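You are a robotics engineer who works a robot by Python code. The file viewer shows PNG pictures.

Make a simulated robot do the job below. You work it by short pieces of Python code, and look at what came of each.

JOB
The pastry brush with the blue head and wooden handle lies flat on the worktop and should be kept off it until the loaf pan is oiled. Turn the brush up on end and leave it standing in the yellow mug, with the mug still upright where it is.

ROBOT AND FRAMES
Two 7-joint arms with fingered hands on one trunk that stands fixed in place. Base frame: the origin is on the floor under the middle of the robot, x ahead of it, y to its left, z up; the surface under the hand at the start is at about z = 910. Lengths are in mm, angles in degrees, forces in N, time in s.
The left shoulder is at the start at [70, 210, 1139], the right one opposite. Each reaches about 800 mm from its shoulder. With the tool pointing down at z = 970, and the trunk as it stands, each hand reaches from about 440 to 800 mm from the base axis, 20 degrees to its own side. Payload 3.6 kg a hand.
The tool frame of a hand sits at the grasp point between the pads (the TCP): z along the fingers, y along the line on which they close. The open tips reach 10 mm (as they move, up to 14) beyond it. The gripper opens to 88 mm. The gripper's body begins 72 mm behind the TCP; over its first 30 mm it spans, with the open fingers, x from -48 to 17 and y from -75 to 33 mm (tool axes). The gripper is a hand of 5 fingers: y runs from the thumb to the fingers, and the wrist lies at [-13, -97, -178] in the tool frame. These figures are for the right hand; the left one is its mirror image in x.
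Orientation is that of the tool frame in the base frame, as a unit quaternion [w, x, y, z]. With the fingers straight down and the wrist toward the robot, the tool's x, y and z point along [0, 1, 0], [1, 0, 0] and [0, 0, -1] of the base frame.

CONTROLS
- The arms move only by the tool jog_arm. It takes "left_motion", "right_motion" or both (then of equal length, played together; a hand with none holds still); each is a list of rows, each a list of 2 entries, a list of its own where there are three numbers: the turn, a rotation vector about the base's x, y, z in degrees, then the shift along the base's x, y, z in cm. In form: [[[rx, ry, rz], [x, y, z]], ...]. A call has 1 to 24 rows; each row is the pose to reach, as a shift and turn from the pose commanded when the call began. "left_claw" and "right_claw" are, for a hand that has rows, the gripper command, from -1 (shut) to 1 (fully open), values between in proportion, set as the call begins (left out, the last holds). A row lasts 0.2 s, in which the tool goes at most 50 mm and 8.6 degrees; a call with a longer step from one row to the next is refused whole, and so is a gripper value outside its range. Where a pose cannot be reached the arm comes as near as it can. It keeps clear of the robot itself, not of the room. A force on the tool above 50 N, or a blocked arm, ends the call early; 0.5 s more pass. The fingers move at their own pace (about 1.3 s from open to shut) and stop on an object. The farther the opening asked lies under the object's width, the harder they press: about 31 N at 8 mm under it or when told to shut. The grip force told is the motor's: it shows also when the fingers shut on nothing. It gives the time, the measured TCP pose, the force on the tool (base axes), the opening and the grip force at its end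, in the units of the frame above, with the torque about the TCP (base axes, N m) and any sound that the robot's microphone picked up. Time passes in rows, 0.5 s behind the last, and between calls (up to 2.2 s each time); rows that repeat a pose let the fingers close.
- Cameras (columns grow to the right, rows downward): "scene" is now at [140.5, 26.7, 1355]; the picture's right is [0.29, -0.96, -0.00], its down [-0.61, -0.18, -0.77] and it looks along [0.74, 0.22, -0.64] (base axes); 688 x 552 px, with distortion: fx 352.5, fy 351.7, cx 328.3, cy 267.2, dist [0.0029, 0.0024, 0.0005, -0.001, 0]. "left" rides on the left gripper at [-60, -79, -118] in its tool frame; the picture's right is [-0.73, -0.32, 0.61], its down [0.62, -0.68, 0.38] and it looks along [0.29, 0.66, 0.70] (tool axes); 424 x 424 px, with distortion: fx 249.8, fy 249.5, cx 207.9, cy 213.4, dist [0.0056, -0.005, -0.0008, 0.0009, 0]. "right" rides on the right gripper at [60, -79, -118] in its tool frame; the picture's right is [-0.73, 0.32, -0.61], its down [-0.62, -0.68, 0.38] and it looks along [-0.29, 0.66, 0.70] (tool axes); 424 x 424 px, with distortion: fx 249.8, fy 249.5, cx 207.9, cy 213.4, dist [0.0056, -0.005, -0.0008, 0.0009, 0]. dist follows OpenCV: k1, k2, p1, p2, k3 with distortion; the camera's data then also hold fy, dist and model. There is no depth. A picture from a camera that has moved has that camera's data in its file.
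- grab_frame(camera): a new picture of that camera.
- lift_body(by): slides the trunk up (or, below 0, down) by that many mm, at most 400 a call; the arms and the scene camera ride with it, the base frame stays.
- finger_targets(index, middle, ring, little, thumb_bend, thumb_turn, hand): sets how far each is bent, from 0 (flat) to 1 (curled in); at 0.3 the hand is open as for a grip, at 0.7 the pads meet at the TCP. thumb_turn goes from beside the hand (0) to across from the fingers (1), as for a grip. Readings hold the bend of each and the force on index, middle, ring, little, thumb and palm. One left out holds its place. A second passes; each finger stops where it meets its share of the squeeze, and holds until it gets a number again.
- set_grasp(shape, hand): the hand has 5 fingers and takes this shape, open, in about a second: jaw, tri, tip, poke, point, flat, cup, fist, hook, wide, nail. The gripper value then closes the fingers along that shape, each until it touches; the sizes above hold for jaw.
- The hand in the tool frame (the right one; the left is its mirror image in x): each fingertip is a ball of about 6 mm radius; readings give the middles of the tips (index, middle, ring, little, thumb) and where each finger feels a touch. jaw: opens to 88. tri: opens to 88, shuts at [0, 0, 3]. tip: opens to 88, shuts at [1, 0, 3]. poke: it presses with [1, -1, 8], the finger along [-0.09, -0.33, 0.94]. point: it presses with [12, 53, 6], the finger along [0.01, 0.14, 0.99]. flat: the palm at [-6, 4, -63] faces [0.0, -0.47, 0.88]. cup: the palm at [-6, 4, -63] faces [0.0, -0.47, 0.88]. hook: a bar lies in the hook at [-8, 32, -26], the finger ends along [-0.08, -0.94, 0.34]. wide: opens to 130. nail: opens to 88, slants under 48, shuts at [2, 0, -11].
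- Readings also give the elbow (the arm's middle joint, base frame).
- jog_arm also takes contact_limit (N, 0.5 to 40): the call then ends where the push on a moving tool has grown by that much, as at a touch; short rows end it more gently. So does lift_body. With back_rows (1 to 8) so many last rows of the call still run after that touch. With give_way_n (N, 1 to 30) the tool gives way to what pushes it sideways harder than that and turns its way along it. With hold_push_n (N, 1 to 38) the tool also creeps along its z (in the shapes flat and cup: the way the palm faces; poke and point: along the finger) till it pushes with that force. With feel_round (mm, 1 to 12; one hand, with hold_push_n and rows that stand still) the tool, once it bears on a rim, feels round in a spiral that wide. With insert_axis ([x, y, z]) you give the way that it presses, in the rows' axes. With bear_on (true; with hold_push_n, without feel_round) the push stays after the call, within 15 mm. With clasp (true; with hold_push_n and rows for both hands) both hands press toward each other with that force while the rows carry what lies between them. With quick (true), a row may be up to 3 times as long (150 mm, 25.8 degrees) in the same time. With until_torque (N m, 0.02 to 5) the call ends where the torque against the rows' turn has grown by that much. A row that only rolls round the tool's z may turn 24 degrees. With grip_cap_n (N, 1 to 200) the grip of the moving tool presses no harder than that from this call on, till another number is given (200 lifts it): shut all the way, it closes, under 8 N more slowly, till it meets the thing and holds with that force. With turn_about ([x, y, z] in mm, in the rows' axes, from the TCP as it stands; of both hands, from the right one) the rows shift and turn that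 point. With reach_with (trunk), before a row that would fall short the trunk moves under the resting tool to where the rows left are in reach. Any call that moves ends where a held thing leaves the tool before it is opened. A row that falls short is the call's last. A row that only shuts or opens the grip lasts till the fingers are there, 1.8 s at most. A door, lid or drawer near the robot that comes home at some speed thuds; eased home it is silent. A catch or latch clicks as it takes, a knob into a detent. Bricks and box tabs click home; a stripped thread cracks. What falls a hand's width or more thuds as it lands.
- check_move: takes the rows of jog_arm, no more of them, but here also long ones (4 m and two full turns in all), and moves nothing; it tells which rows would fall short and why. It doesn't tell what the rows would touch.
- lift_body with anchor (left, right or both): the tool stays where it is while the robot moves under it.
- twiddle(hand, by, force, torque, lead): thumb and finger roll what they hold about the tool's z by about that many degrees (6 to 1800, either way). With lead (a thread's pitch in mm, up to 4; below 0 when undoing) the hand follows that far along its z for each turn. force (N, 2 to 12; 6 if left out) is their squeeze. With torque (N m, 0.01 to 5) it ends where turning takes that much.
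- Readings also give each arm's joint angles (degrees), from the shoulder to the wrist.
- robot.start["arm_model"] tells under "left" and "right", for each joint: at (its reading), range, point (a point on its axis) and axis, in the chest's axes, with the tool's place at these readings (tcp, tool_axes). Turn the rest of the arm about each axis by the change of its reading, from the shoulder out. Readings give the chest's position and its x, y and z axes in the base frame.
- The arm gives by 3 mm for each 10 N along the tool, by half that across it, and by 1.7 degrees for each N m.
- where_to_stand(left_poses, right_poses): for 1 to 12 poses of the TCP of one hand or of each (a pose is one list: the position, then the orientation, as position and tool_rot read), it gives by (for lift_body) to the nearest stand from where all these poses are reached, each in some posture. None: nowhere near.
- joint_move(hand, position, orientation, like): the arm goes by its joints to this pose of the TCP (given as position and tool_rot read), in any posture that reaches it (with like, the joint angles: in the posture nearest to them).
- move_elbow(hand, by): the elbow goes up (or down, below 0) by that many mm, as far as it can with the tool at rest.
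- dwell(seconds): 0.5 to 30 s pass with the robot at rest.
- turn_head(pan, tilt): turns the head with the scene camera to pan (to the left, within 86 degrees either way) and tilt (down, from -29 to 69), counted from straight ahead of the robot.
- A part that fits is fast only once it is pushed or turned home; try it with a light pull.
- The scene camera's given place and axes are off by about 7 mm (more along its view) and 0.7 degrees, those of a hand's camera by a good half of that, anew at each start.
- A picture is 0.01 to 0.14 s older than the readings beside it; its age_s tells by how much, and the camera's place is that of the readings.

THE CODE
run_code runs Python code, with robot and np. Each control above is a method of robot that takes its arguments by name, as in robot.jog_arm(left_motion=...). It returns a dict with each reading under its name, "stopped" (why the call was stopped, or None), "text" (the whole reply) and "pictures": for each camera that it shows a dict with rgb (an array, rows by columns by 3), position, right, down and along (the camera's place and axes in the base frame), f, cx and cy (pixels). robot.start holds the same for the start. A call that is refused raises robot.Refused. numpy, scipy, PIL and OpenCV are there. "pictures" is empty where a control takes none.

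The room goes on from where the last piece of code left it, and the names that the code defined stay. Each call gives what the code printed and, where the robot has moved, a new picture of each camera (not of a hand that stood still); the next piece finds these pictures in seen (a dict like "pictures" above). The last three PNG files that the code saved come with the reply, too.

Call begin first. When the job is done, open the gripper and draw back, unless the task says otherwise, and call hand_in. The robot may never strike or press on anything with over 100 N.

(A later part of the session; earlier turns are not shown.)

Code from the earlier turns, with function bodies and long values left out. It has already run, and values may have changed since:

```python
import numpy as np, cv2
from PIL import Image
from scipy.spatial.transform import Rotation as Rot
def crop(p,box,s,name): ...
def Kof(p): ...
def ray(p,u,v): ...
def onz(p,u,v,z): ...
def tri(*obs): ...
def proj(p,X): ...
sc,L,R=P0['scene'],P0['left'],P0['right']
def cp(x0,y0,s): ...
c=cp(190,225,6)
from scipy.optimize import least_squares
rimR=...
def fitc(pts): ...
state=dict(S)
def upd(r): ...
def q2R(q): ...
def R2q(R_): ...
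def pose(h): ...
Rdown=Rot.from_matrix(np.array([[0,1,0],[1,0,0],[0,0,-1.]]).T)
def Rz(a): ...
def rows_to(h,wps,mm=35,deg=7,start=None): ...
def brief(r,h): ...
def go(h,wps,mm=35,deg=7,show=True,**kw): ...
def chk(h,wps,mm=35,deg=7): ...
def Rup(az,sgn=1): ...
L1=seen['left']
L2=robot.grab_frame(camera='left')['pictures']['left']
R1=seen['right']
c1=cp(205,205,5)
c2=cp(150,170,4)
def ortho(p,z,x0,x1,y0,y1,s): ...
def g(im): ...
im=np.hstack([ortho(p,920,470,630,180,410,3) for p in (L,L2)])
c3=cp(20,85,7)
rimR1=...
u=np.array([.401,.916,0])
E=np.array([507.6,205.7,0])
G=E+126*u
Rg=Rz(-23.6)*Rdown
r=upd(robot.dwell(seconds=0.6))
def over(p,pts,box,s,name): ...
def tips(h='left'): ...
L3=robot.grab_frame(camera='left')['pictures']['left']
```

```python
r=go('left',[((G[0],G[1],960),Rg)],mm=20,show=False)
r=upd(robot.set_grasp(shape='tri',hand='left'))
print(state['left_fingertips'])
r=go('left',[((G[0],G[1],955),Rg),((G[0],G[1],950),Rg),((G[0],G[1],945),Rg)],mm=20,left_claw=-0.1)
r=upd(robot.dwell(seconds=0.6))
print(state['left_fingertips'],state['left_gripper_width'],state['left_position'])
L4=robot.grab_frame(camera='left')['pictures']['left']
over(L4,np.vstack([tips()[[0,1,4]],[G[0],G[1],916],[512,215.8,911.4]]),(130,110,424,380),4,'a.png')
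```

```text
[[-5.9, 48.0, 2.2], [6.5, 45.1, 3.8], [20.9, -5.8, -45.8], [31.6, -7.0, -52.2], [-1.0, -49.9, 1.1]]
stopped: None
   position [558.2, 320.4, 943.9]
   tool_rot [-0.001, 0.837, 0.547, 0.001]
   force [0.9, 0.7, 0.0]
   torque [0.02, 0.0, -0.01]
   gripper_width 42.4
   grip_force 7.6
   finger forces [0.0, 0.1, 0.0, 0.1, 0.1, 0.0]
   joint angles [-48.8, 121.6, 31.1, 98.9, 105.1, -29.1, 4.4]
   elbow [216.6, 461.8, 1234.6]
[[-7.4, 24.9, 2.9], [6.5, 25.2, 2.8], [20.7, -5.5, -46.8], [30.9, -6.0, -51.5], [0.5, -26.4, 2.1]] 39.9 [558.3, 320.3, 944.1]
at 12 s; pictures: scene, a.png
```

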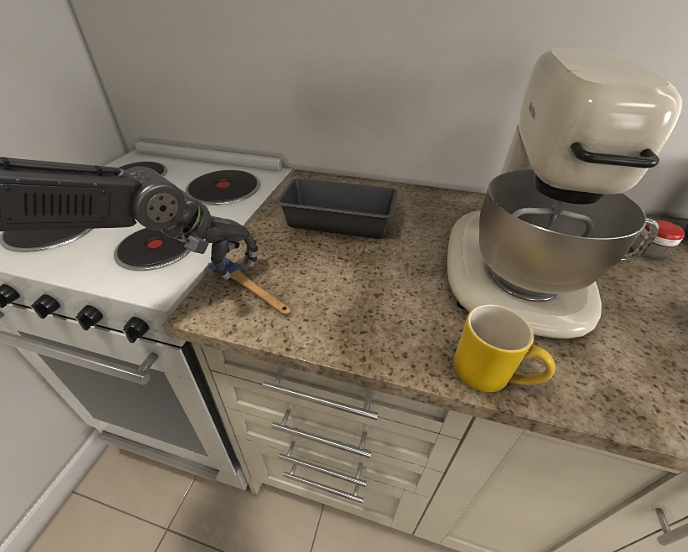

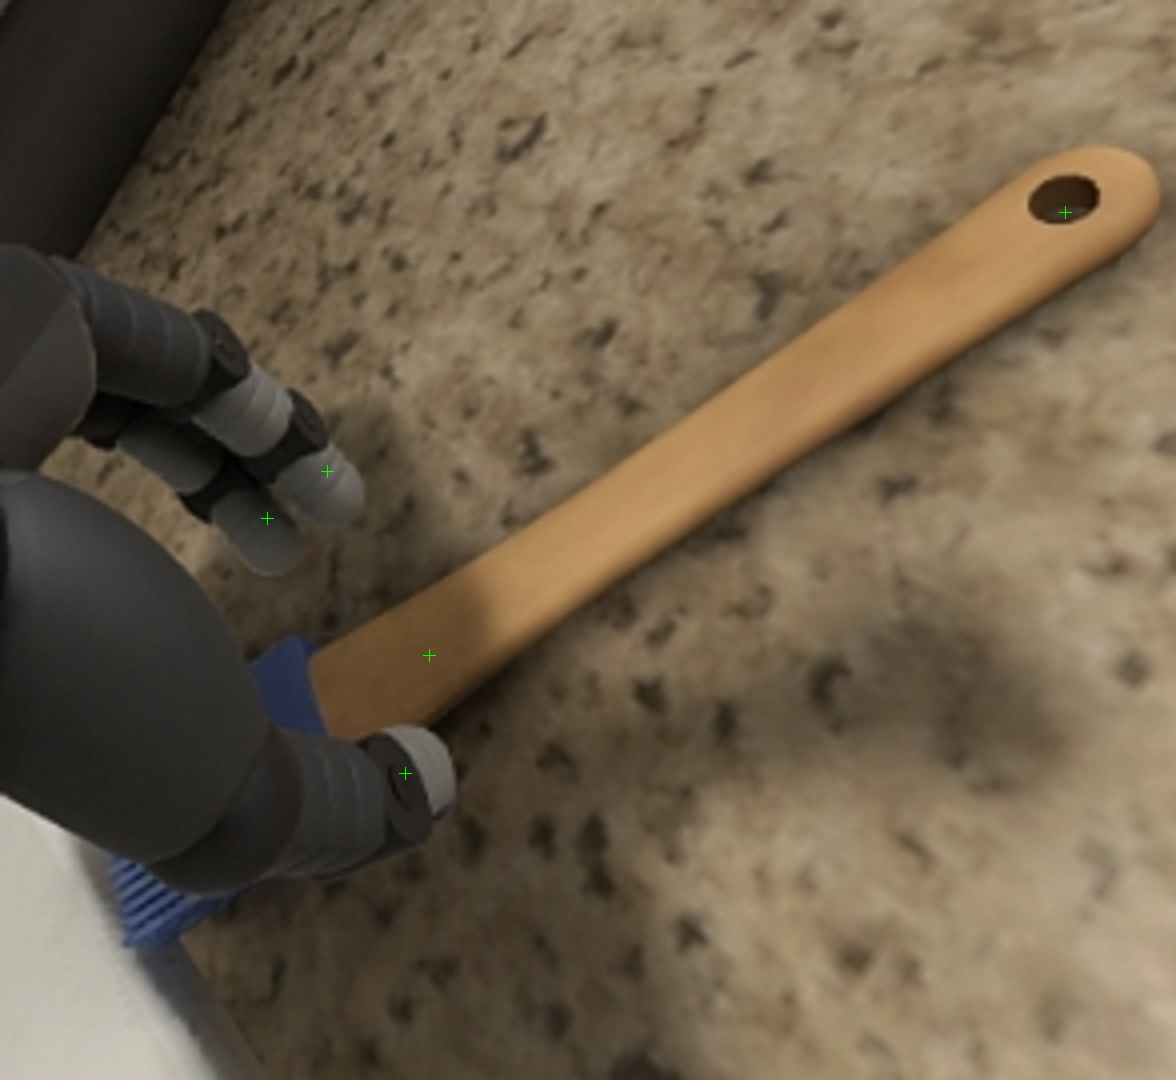

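```python
v=np.array([.916,-.401,0])
G2=E+125*u+1.5*v
r=go('left',[((G2[0],G2[1],930),Rg)],mm=10,show=False)
r=go('left',[((G2[0],G2[1],908),Rg)],mm=1.5,contact_limit=3)
print(r['text'])
L5=r['pictures'].get('left')
```

```text
stopped: stopped in row 11 (left hand): the force on the tool changed by as much as was asked; the commanded pose now lies on the row's line, as far along as the tool got
   position [559.1, 321.3, 920.2]
   tool_rot [0.003, 0.837, 0.548, 0.001]
   force [1.3, -0.2, 1.3]
   torque [0.04, 0.06, -0.02]
   gripper_width 39.1
   grip_force 0.1
   finger forces [0.0, 0.0, 0.0, 0.0, 0.9, 0.0]
   joint angles [-52.4, 122.0, 30.8, 98.2, 104.2, -25.3, 4.5]
   elbow [223.0, 463.3, 1224.1]
time_s: 16.6
left_position: [559.1, 321.3, 920.2]
left_tool_rot: [0.003, 0.837, 0.548, 0.001]
left_force: [1.3, -0.2, 1.3]
left_torque: [0.04, 0.06, -0.02]
left_gripper_width: 39.1
left_grip_force: 0.1
left_shape: tri
left_bend: [0.52, 0.52, 0.95, 0.96, 0.52, 1.0]
left_finger forces: [0.0, 0.0, 0.0, 0.0, 0.9, 0.0]
left_fingertips: [[-7.5, 25.7, 2.4], [7.1, 26.5, 3.1], [20.9, -4.5, -46.9], [30.9, -6.0, -51.5], [0.3, -26.8, 2.9]]
left_touch: [-, -, -, -, [-3.2, -29.8, 10.0]]
left_joint angles: [-52.4, 122.0, 30.8, 98.2, 104.2, -25.3, 4.5]
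left_elbow: [223.0, 463.3, 1224.1]
right_position: [408.4, -311.7, 1171.7]
right_tool_rot: [-0.002, 0.536, 0.844, 0.0]
right_force: [0.3, -0.3, -1.3]
right_torque: [-0.01, 0.01, -0.02]
right_gripper_width: 87.7
right_grip_force: 0.1
right_shape: jaw
right_bend: [0.3, 0.3, 0.3, 0.3, 0.3, 0.97]
right_finger forces: [0.0, 0.1, 0.0, 0.0, 0.0, 0.0]
right_fingertips: [[4.7, 48.9, 2.0], [-9.1, 50.1, 3.7], [-22.8, 49.5, -0.6], [-36.2, 48.3, -16.1], [-0.4, -49.9, 1.0]]
right_joint angles: [155.7, 80.2, -118.2, 116.4, -71.9, 81.7, -166.4]
right_elbow: [110.8, -509.1, 1200.2]
left joints allow a turn about the tool's z of: [60.0, 0.0]
trunk travel left (down, up): [-673.0, 267.0]
chest position: [2.8, -0.0, 1137.3]
chest axes: [[1.0, 0.0, -0.0021], [0.0, 1.0, 0.0001], [0.0021, -0.0001, 1.0]]
head pan, tilt: [16.7, 39.7]
stopped in row 11 (left hand): the force on the tool changed by as much as was asked; the commanded pose now lies on the row's line, as far along as the tool got
at 17 s; pictures: scene, left
```

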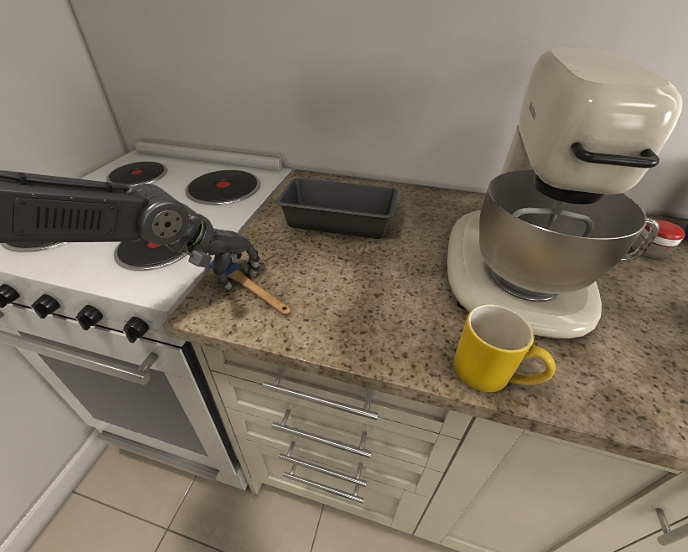

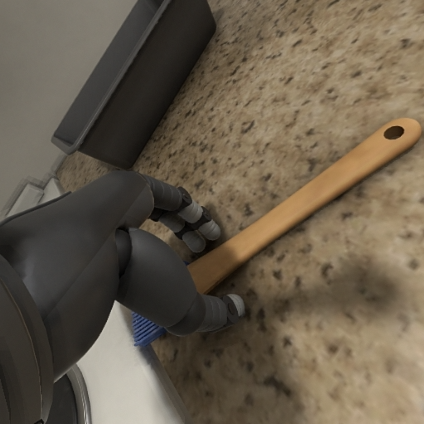

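```python
r=upd(robot.jog_arm(left_motion=[[[0,0,0],[0,0,0.03]]]*8,left_claw=-1,grip_cap_n=10))
brief(r,'left'); print(r['left_fingertips'],r.get('left_touch'))
L5=robot.grab_frame(camera='left')['pictures']['left']
crop(L5,(130,100,424,370),4,'a.png')
```

```text
stopped: None
   position [559.1, 321.3, 920.3]
   tool_rot [0.004, 0.838, 0.546, 0.001]
   force [0.3, -0.1, 0.8]
   torque [0.0, 0.0, -0.02]
   gripper_width 16.9
   grip_force 9.9
   finger forces [4.5, 5.2, 0.0, 0.0, 9.5, 0.0]
   joint angles [-52.4, 122.0, 30.8, 98.2, 104.2, -25.3, 4.5]
   elbow [223.0, 463.3, 1224.1]
[[-8.4, 12.8, 2.7], [6.7, 13.6, 2.7], [20.4, -4.3, -54.9], [31.2, -5.1, -59.0], [-0.5, -16.7, 2.2]] [[-7.3, 8.9, 2.3], [6.4, 10.2, 3.2], None, None, [0.5, -13.7, 3.1]]
at 20 s; pictures: scene, left, a.png
```

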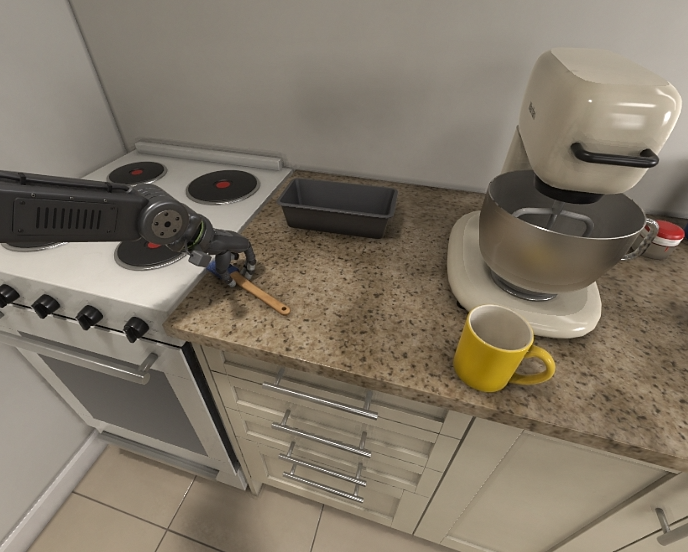

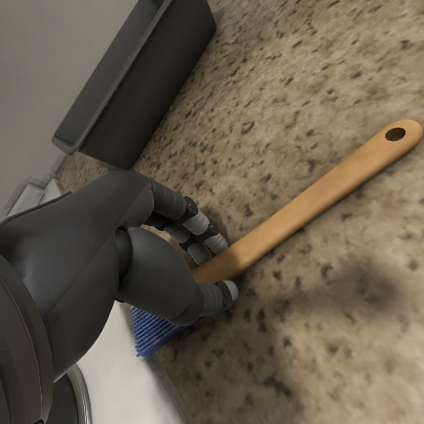

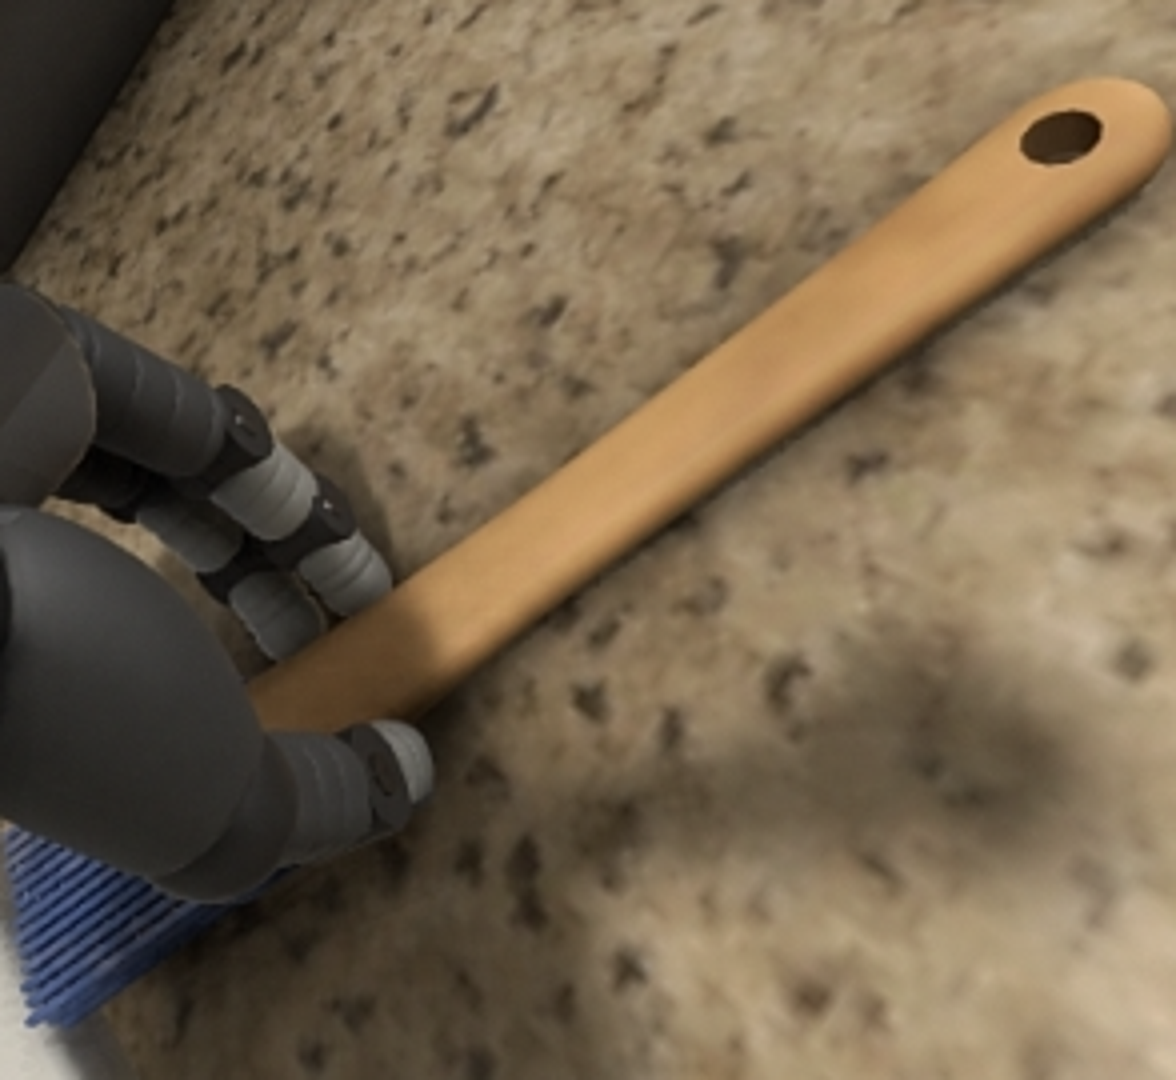

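```python
p,Rc=pose('left')
r=go('left',[(p+[0,0,40],Rc)],mm=5)
print(r['left_fingertips'],r.get('left_touch'))
L6=robot.grab_frame(camera='left')['pictures']['left']
crop(L6,(130,100,424,370),4,'a.png')
```

```text
stopped: stopped in row 8 (left hand): the held thing left the tool; the commanded pose is now the measured one
   position [558.6, 321.0, 959.4]
   tool_rot [0.0, 0.838, 0.546, 0.001]
   force [-0.7, -0.7, 0.1]
   torque [0.03, 0.04, 0.01]
   gripper_width 0.0
   grip_force 0.5
   finger forces [0.0, 0.1, 0.1, 0.0, 0.1, 0.0]
   joint angles [-47.4, 121.2, 31.9, 98.8, 106.2, -31.3, 3.6]
   elbow [213.3, 467.8, 1235.8]
[[-7.3, 5.6, 3.3], [6.5, 4.6, 2.8], [20.8, -6.4, -47.2], [29.8, -8.0, -52.0], [0.0, -6.8, 3.1]] None
at 22 s; pictures: scene, left, a.png
```

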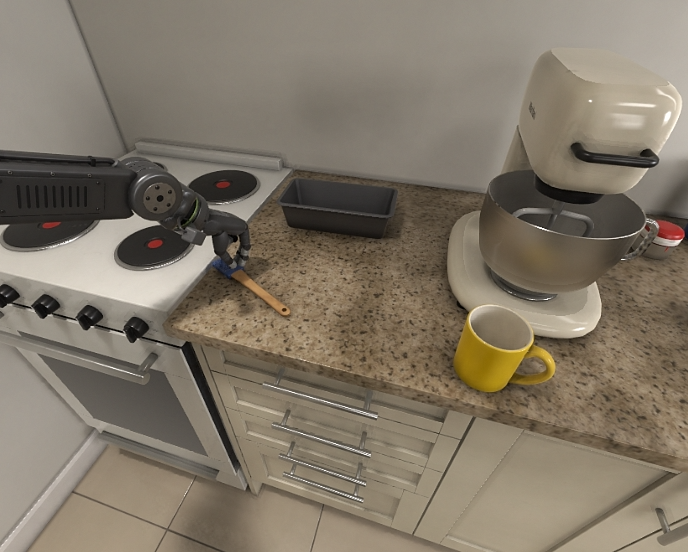

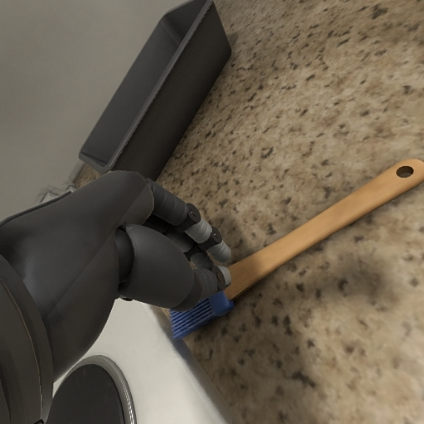

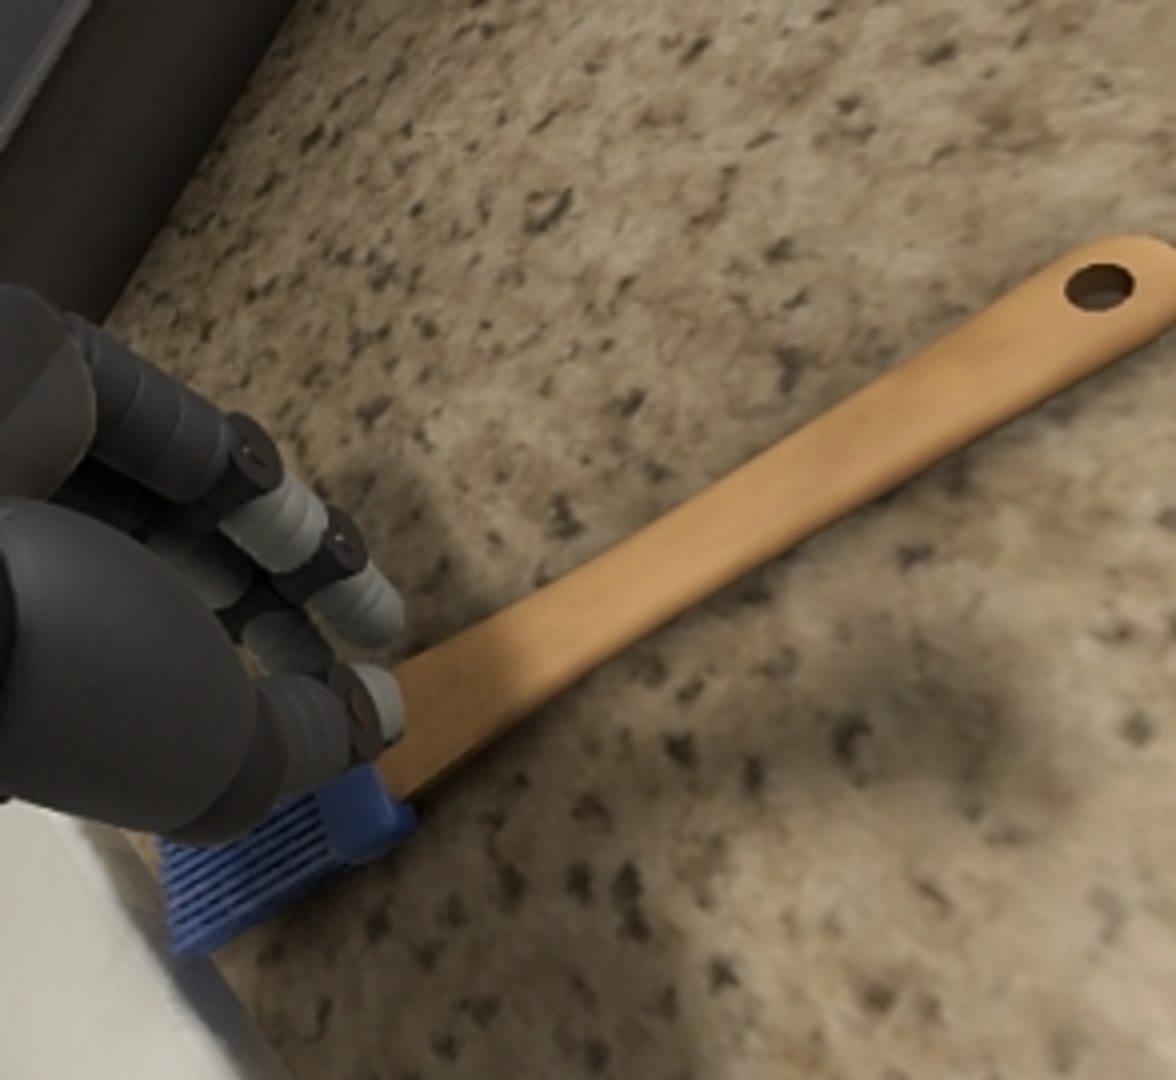

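```python
p,Rc=pose('left')
r=go('left',[((p[0]-15,p[1]-30,985),Rg)],mm=15,show=False)
r=upd(robot.set_grasp(shape='nail',hand='left'))
r=upd(robot.dwell(seconds=0.5))
L7=robot.grab_frame(camera='left')['pictures']['left']
r=go('left',[((p[0]+25,p[1]-20,950),Rg)],mm=15,show=False)
r=upd(robot.dwell(seconds=0.5))
L8=robot.grab_frame(camera='left')['pictures']['left']
crop(L7,(130,150,424,400),4,'a.png');crop(L8,(130,150,424,424),4,'b.png')
im=np.vstack([np.hstack([ortho(q,915,480,620,185,410,3) for q in pr]) for pr in ((L2,L6),(L7,L8))]); Image.fromarray(im).save('c.png')
```

```text
at 29 s; pictures: scene, left, a.png, b.png, c.png
```

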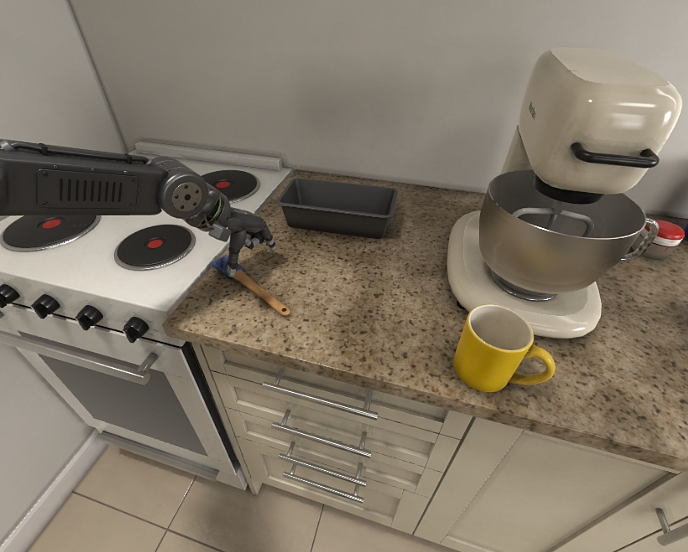

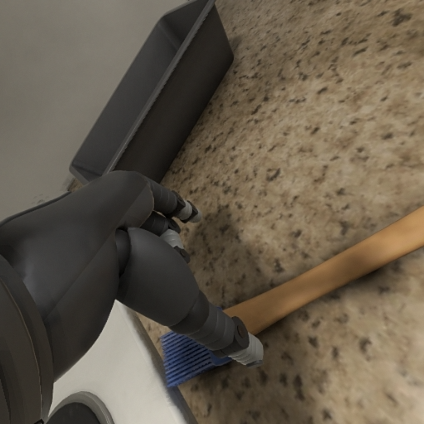

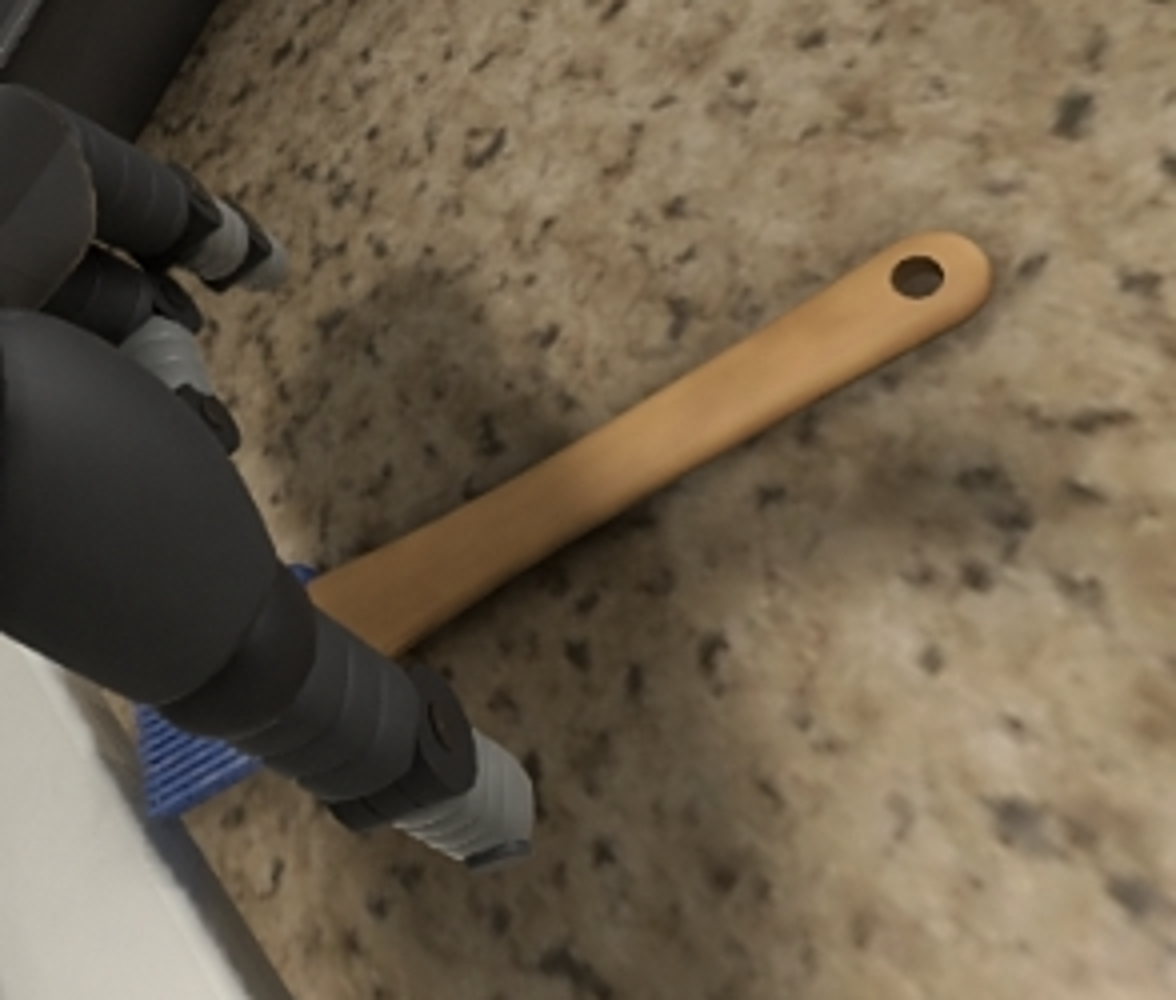

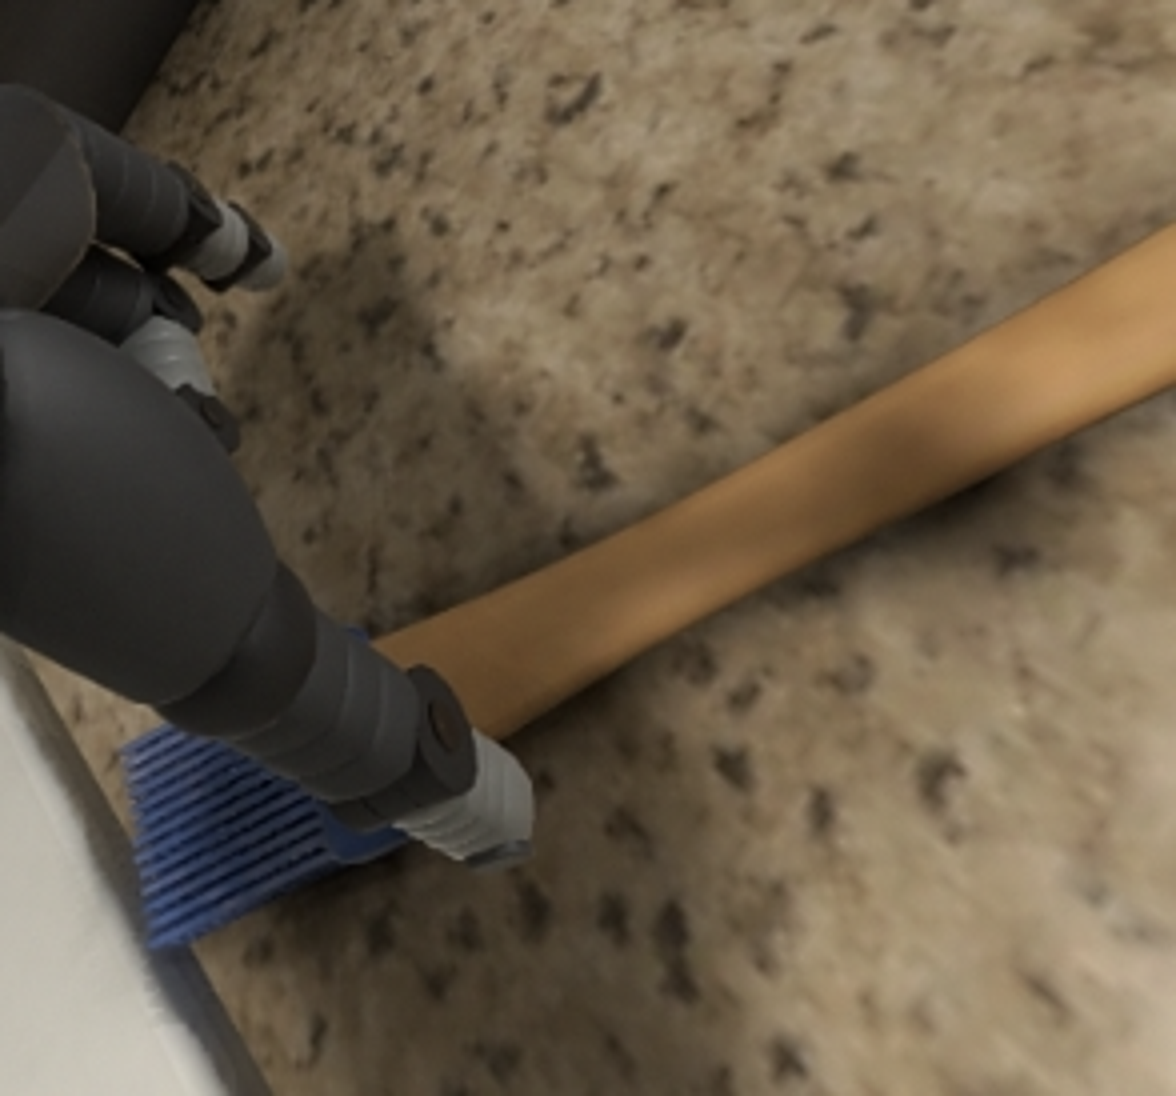

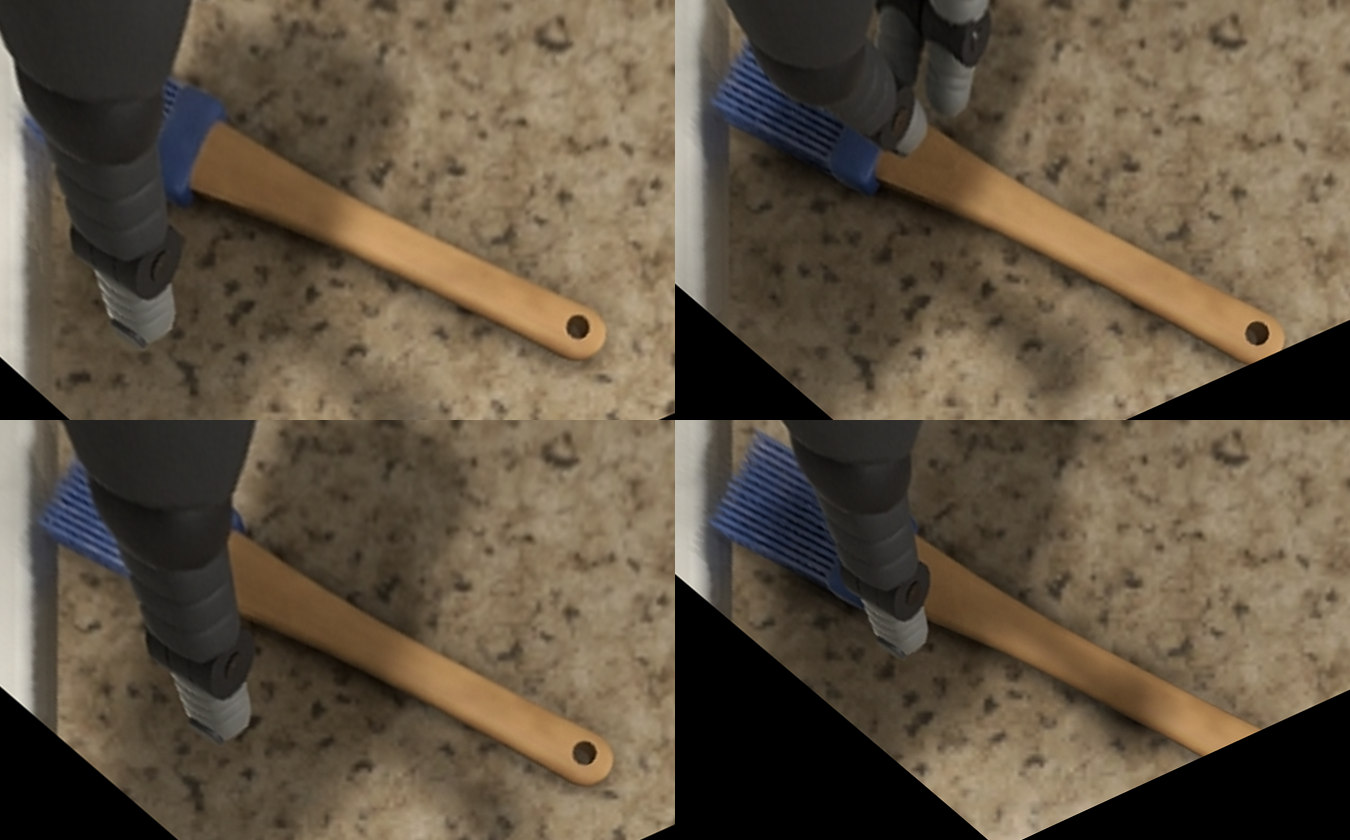

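```python
views=[L,L1,L2,L3,L4,L5,L6,L7,L8]
ZT=910.2
def corr(p,x):
    M=np.array([p['right'],p['down'],p['along']],float).T
    q=dict(p); q['position']=np.array(p['position'])+M@x[:3]
    M2=M@Rot.from_rotvec(np.radians(x[3:6])).as_matrix()
    q['right'],q['down'],q['along']=M2.T; return q
x0,x1,y0,y1,s=450,740,60,380,2
orts=[ortho(p,905,x0,x1,y0,y1,s) for p in views]
def valid(im):
    hsv=cv2.cvtColor(cv2.GaussianBlur(im,(0,0),2),cv2.COLOR_RGB2HSV)
    return (hsv[...,1]>45)&(hsv[...,1]<125)&(hsv[...,0]<30)&(hsv[...,2]>45)
gs=[g(o) for o in orts]; vs=[valid(o) for o in orts]
M_=[];h=20;w=14
for i in range(len(views)):
  for j in range(i+1,len(views)):
    for rr in range(h+w,gs[0].shape[0]-h-w,40):
      for cc in range(h+w,gs[0].shape[1]-h-w,40):
        if vs[i][rr-h:rr+h,cc-h:cc+h].mean()<.98 or vs[j][rr-h:rr+h,cc-h:cc+h].mean()<.98: continue
        res=cv2.matchTemplate(gs[j][rr-h-w:rr+h+w+1,cc-h-w:cc+h+w+1],gs[i][rr-h:rr+h+1,cc-h:cc+h+1],cv2.TM_CCOEFF_NORMED)
        _,mx,_,(a_,b_)=cv2.minMaxLoc(res)
        if mx<.8 or not(0<a_<2*w and 0<b_<2*w): continue
        da=.5*(res[b_,a_-1]-res[b_,a_+1])/(res[b_,a_-1]-2*mx+res[b_,a_+1]); db=.5*(res[b_-1,a_]-res[b_+1,a_])/(res[b_-1,a_]-2*mx+res[b_+1,a_])
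        Xi=[x1-rr/s,y1-cc/s,905];Xj=[x1-(rr+b_+db-w)/s,y1-(cc+a_+da-w)/s,905]
        M_.append((i,j,proj(views[i],Xi)[0],proj(views[j],Xj)[0]))
print(len(M_))
def nrm(p,uv):
    q=cv2.undistortPoints(np.array(uv,float).reshape(-1,1,2),Kof(p),np.array(p['dist'],float))[:,0]; return np.c_[q,np.ones(len(q))]
I=np.array([m[0] for m in M_]);J=np.array([m[1] for m in M_]);Ni=nrm(L,[m[2] for m in M_]);Nj=nrm(L,[m[3] for m in M_])
def res_(x):
    vv=[corr(p,x[:6]+x[6+6*k:12+6*k]) for k,p in enumerate(views)]
    O=np.array([q['position'] for q in vv]);MM=np.array([np.array([q['right'],q['down'],q['along']]).T for q in vv])
    def hit(I,N):
        d=np.einsum('nij,nj->ni',MM[I],N);return O[I]+d*((ZT-O[I][:,2])/d[:,2])[:,None]
    e=(hit(I,Ni)-hit(J,Nj))[:,:2].ravel()/0.8
    return np.r_[e,x[:3]/3,x[3:6]/.3,(x[6:].reshape(-1,6)/[.3,.3,.3,.15,.15,.15]).ravel()]
sol=least_squares(res_,np.zeros(6+6*len(views)),loss='soft_l1')
print(np.round(sol.x[:6],2).tolist(),np.std(sol.fun[:2*len(M_)])*.8)
XC=sol.x[:6].copy()
V=[corr(p,sol.x[:6]+sol.x[6+6*k:12+6*k]) for k,p in enumerate(views)]
c4=cp(130,110,4);c6=cp(130,100,4);c7=cp(130,150,4)
print('hole old',tri((V[0],*c(759,194)),(V[1],*c1(768,143)),(V[2],*c2(823,85)),(V[3],*c4(1059,193)),(V[4],*c4(1064,199))))
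print('neck far old',tri((V[0],*c(273,242)),(V[1],*c1(195,462)),(V[2],*c2(265,432)),(V[3],*c4(303,657)),(V[4],*c4(308,660))))
print('hole new',tri((V[6],*c6(1099,287)),(V[7],*c7(918,277))))
im=np.vstack([np.hstack([ortho(q,919,480,620,185,410,3) for q in pr]) for pr in ((V[5],V[6]),(V[7],V[8]))]); Image.fromarray(im).save('c.png')
```

```text
3806
[-1.39, -6.72, -3.81, -0.1, -0.06, -0.38] 0.06615217099059613
hole old (array([513.5, 210.7, 919.2]), [0.2, 0.2, 0.2, 0.1, 0.1])
neck far old (array([581.4, 332.4, 920.1]), [0.4, 0.8, 0.3, 0.1, 0.5])
hole new (array([510.6, 209.4, 918.3]), [0.0, 0.0])
at 29 s; pictures: c.png
```

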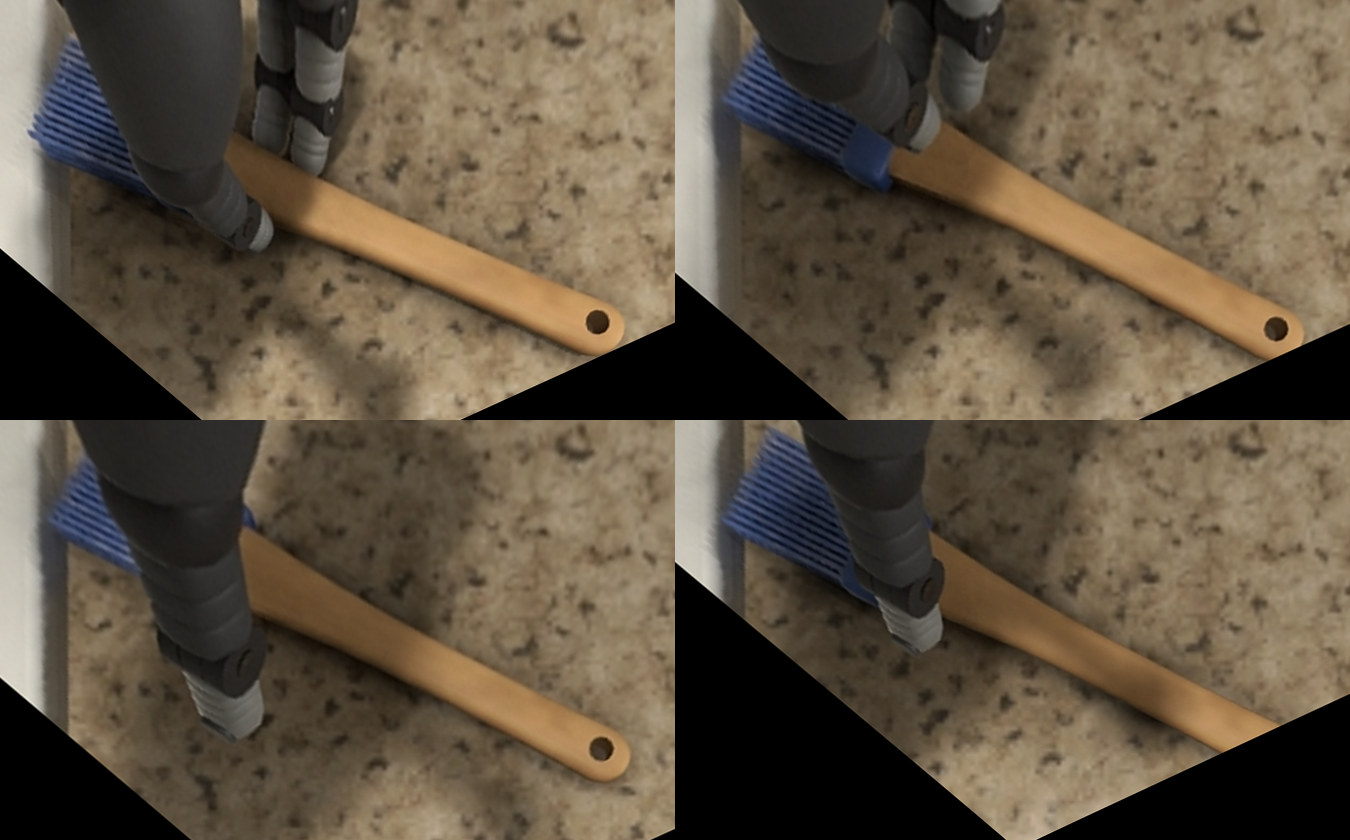

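```python
ang=26.2
u=np.array([np.sin(np.radians(ang)),np.cos(np.radians(ang)),0]); v=np.array([u[1],-u[0],0])
H=np.array([510.6,209.4,0]); E=H-9*u; G=E+125*u+0.5*v
Rg=Rz(-ang)*Rdown
print(G)
r=go('left',[((G[0],G[1],940),Rg)],mm=8,left_claw=-0.22,grip_cap_n=5,show=False)
r=upd(robot.dwell(seconds=0.6))
print(state['left_fingertips'],state['left_gripper_width'],state['left_position'])
r=go('left',[((G[0],G[1],915),Rg)],mm=3,contact_limit=3)
print(state['left_fingertips'],r.get('left_touch'))
L9=robot.grab_frame(camera='left')['pictures']['left']
over(corr(L9,XC),np.vstack([tips()[[0,4]],[G[0],G[1],919.5],[H[0],H[1],918.5]]),(130,100,424,370),4,'a.png')
```

```text
[562.3 313.3   0. ]
[[-0.8, 23.5, -11.5], [7.0, -3.1, -39.5], [21.1, -5.8, -45.7], [31.2, -6.9, -52.1], [-1.7, -24.2, -12.5]] 34.3 [562.0, 312.4, 940.5]
stopped: None
   position [564.0, 314.2, 916.5]
   tool_rot [-0.001, 0.849, 0.528, 0.0]
   force [0.0, -0.8, 0.7]
   torque [0.02, -0.02, -0.03]
   gripper_width 34.4
   grip_force 0.1
   finger forces [0.1, 0.0, 0.0, 0.0, 0.0, 0.0]
   joint angles [-55.2, 122.4, 33.5, 97.0, 106.2, -26.1, 0.3]
   elbow [227.8, 461.3, 1218.3]
[[-0.8, 23.5, -11.5], [7.0, -3.1, -39.5], [21.1, -5.8, -45.7], [31.2, -6.9, -52.1], [-1.7, -24.2, -12.5]] None
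at 35 s; pictures: scene, left, a.png
```

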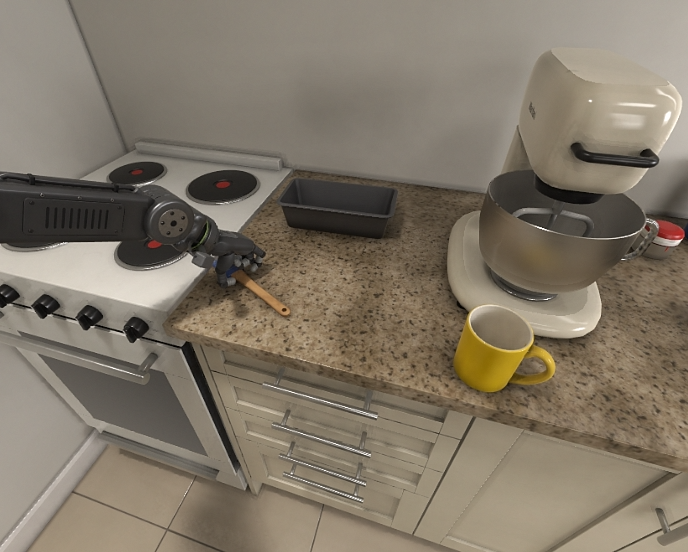

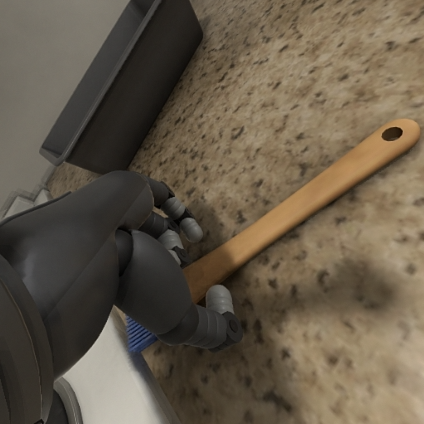

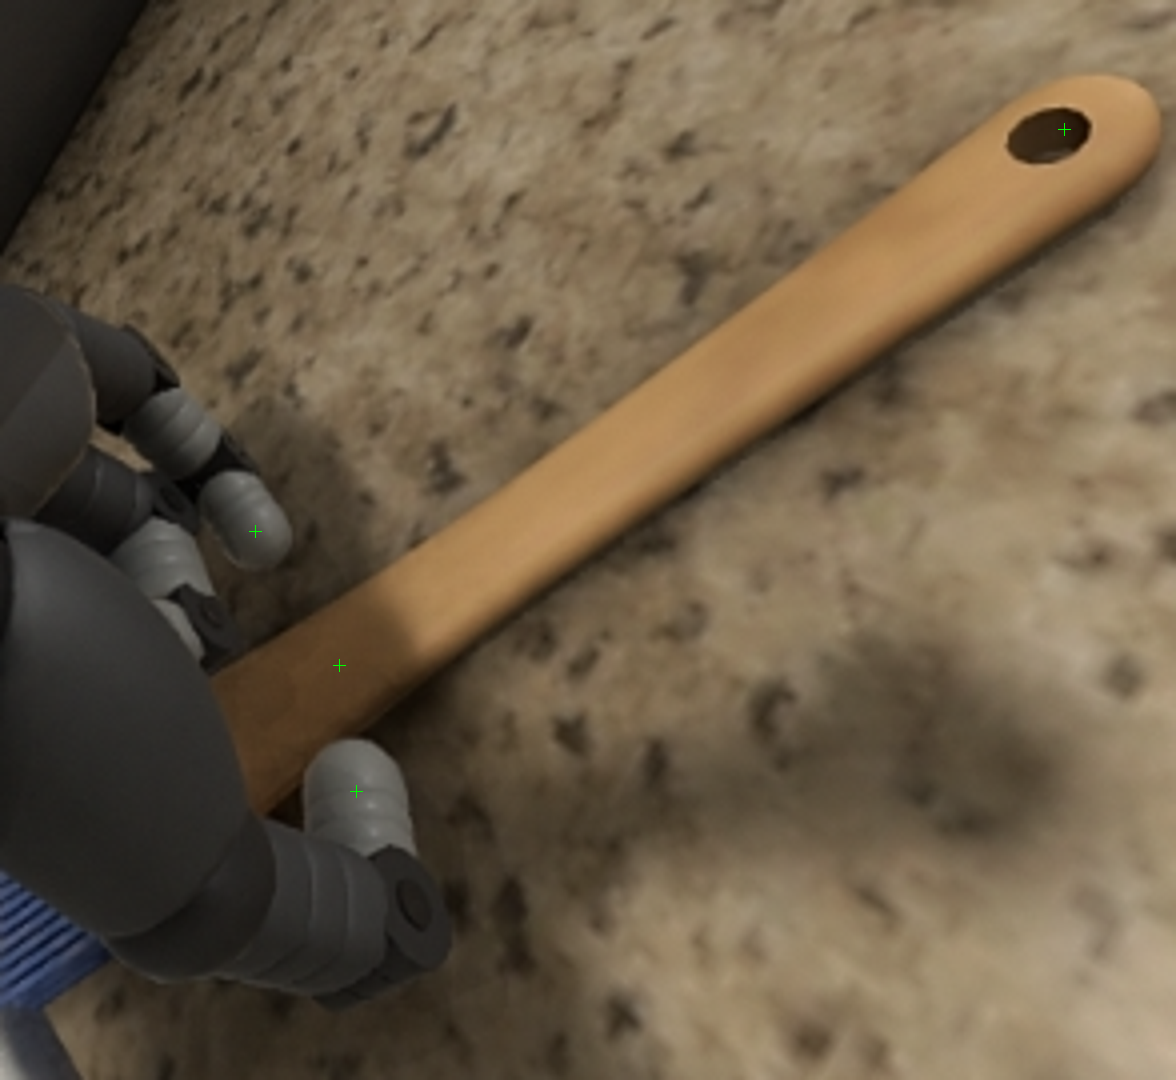

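```python
r=go('left',[((G[0],G[1],908),Rg)],mm=2,contact_limit=3,show=False)
print(r['stopped'],r['left_position'],r['left_force'])
r=upd(robot.jog_arm(left_motion=[[[0,0,0],[0,0,0]]]*10,hold_push_n=3))
brief(r,'left'); print(r['left_fingertips'],r.get('left_touch'))
L10=robot.grab_frame(camera='left')['pictures']['left']
over(corr(L10,XC),np.vstack([tips()[[0,4]],[G[0],G[1],919.5],[H[0],H[1],918.5]]),(130,100,424,370),4,'a.png')
```

```text
None [560.6, 312.6, 907.1] [0.3, 1.0, -0.4]
stopped: None
   position [561.8, 312.4, 906.5]
   tool_rot [0.005, 0.849, 0.528, -0.002]
   force [0.6, 0.8, 3.5]
   torque [-0.06, -0.07, -0.03]
   gripper_width 33.5
   grip_force 0.1
   finger forces [3.7, 0.0, 0.0, 0.1, 0.1, 0.0]
   joint angles [-56.6, 122.4, 33.4, 97.0, 105.8, -24.2, 0.6]
   elbow [231.9, 458.9, 1214.8]
[[-0.7, 23.0, -9.7], [7.0, -3.1, -39.5], [21.1, -5.8, -45.7], [31.2, -6.9, -52.1], [-1.7, -24.2, -12.5]] [[-4.1, 20.0, -3.2], None, None, None, None]
at 39 s; pictures: scene, left, a.png
```

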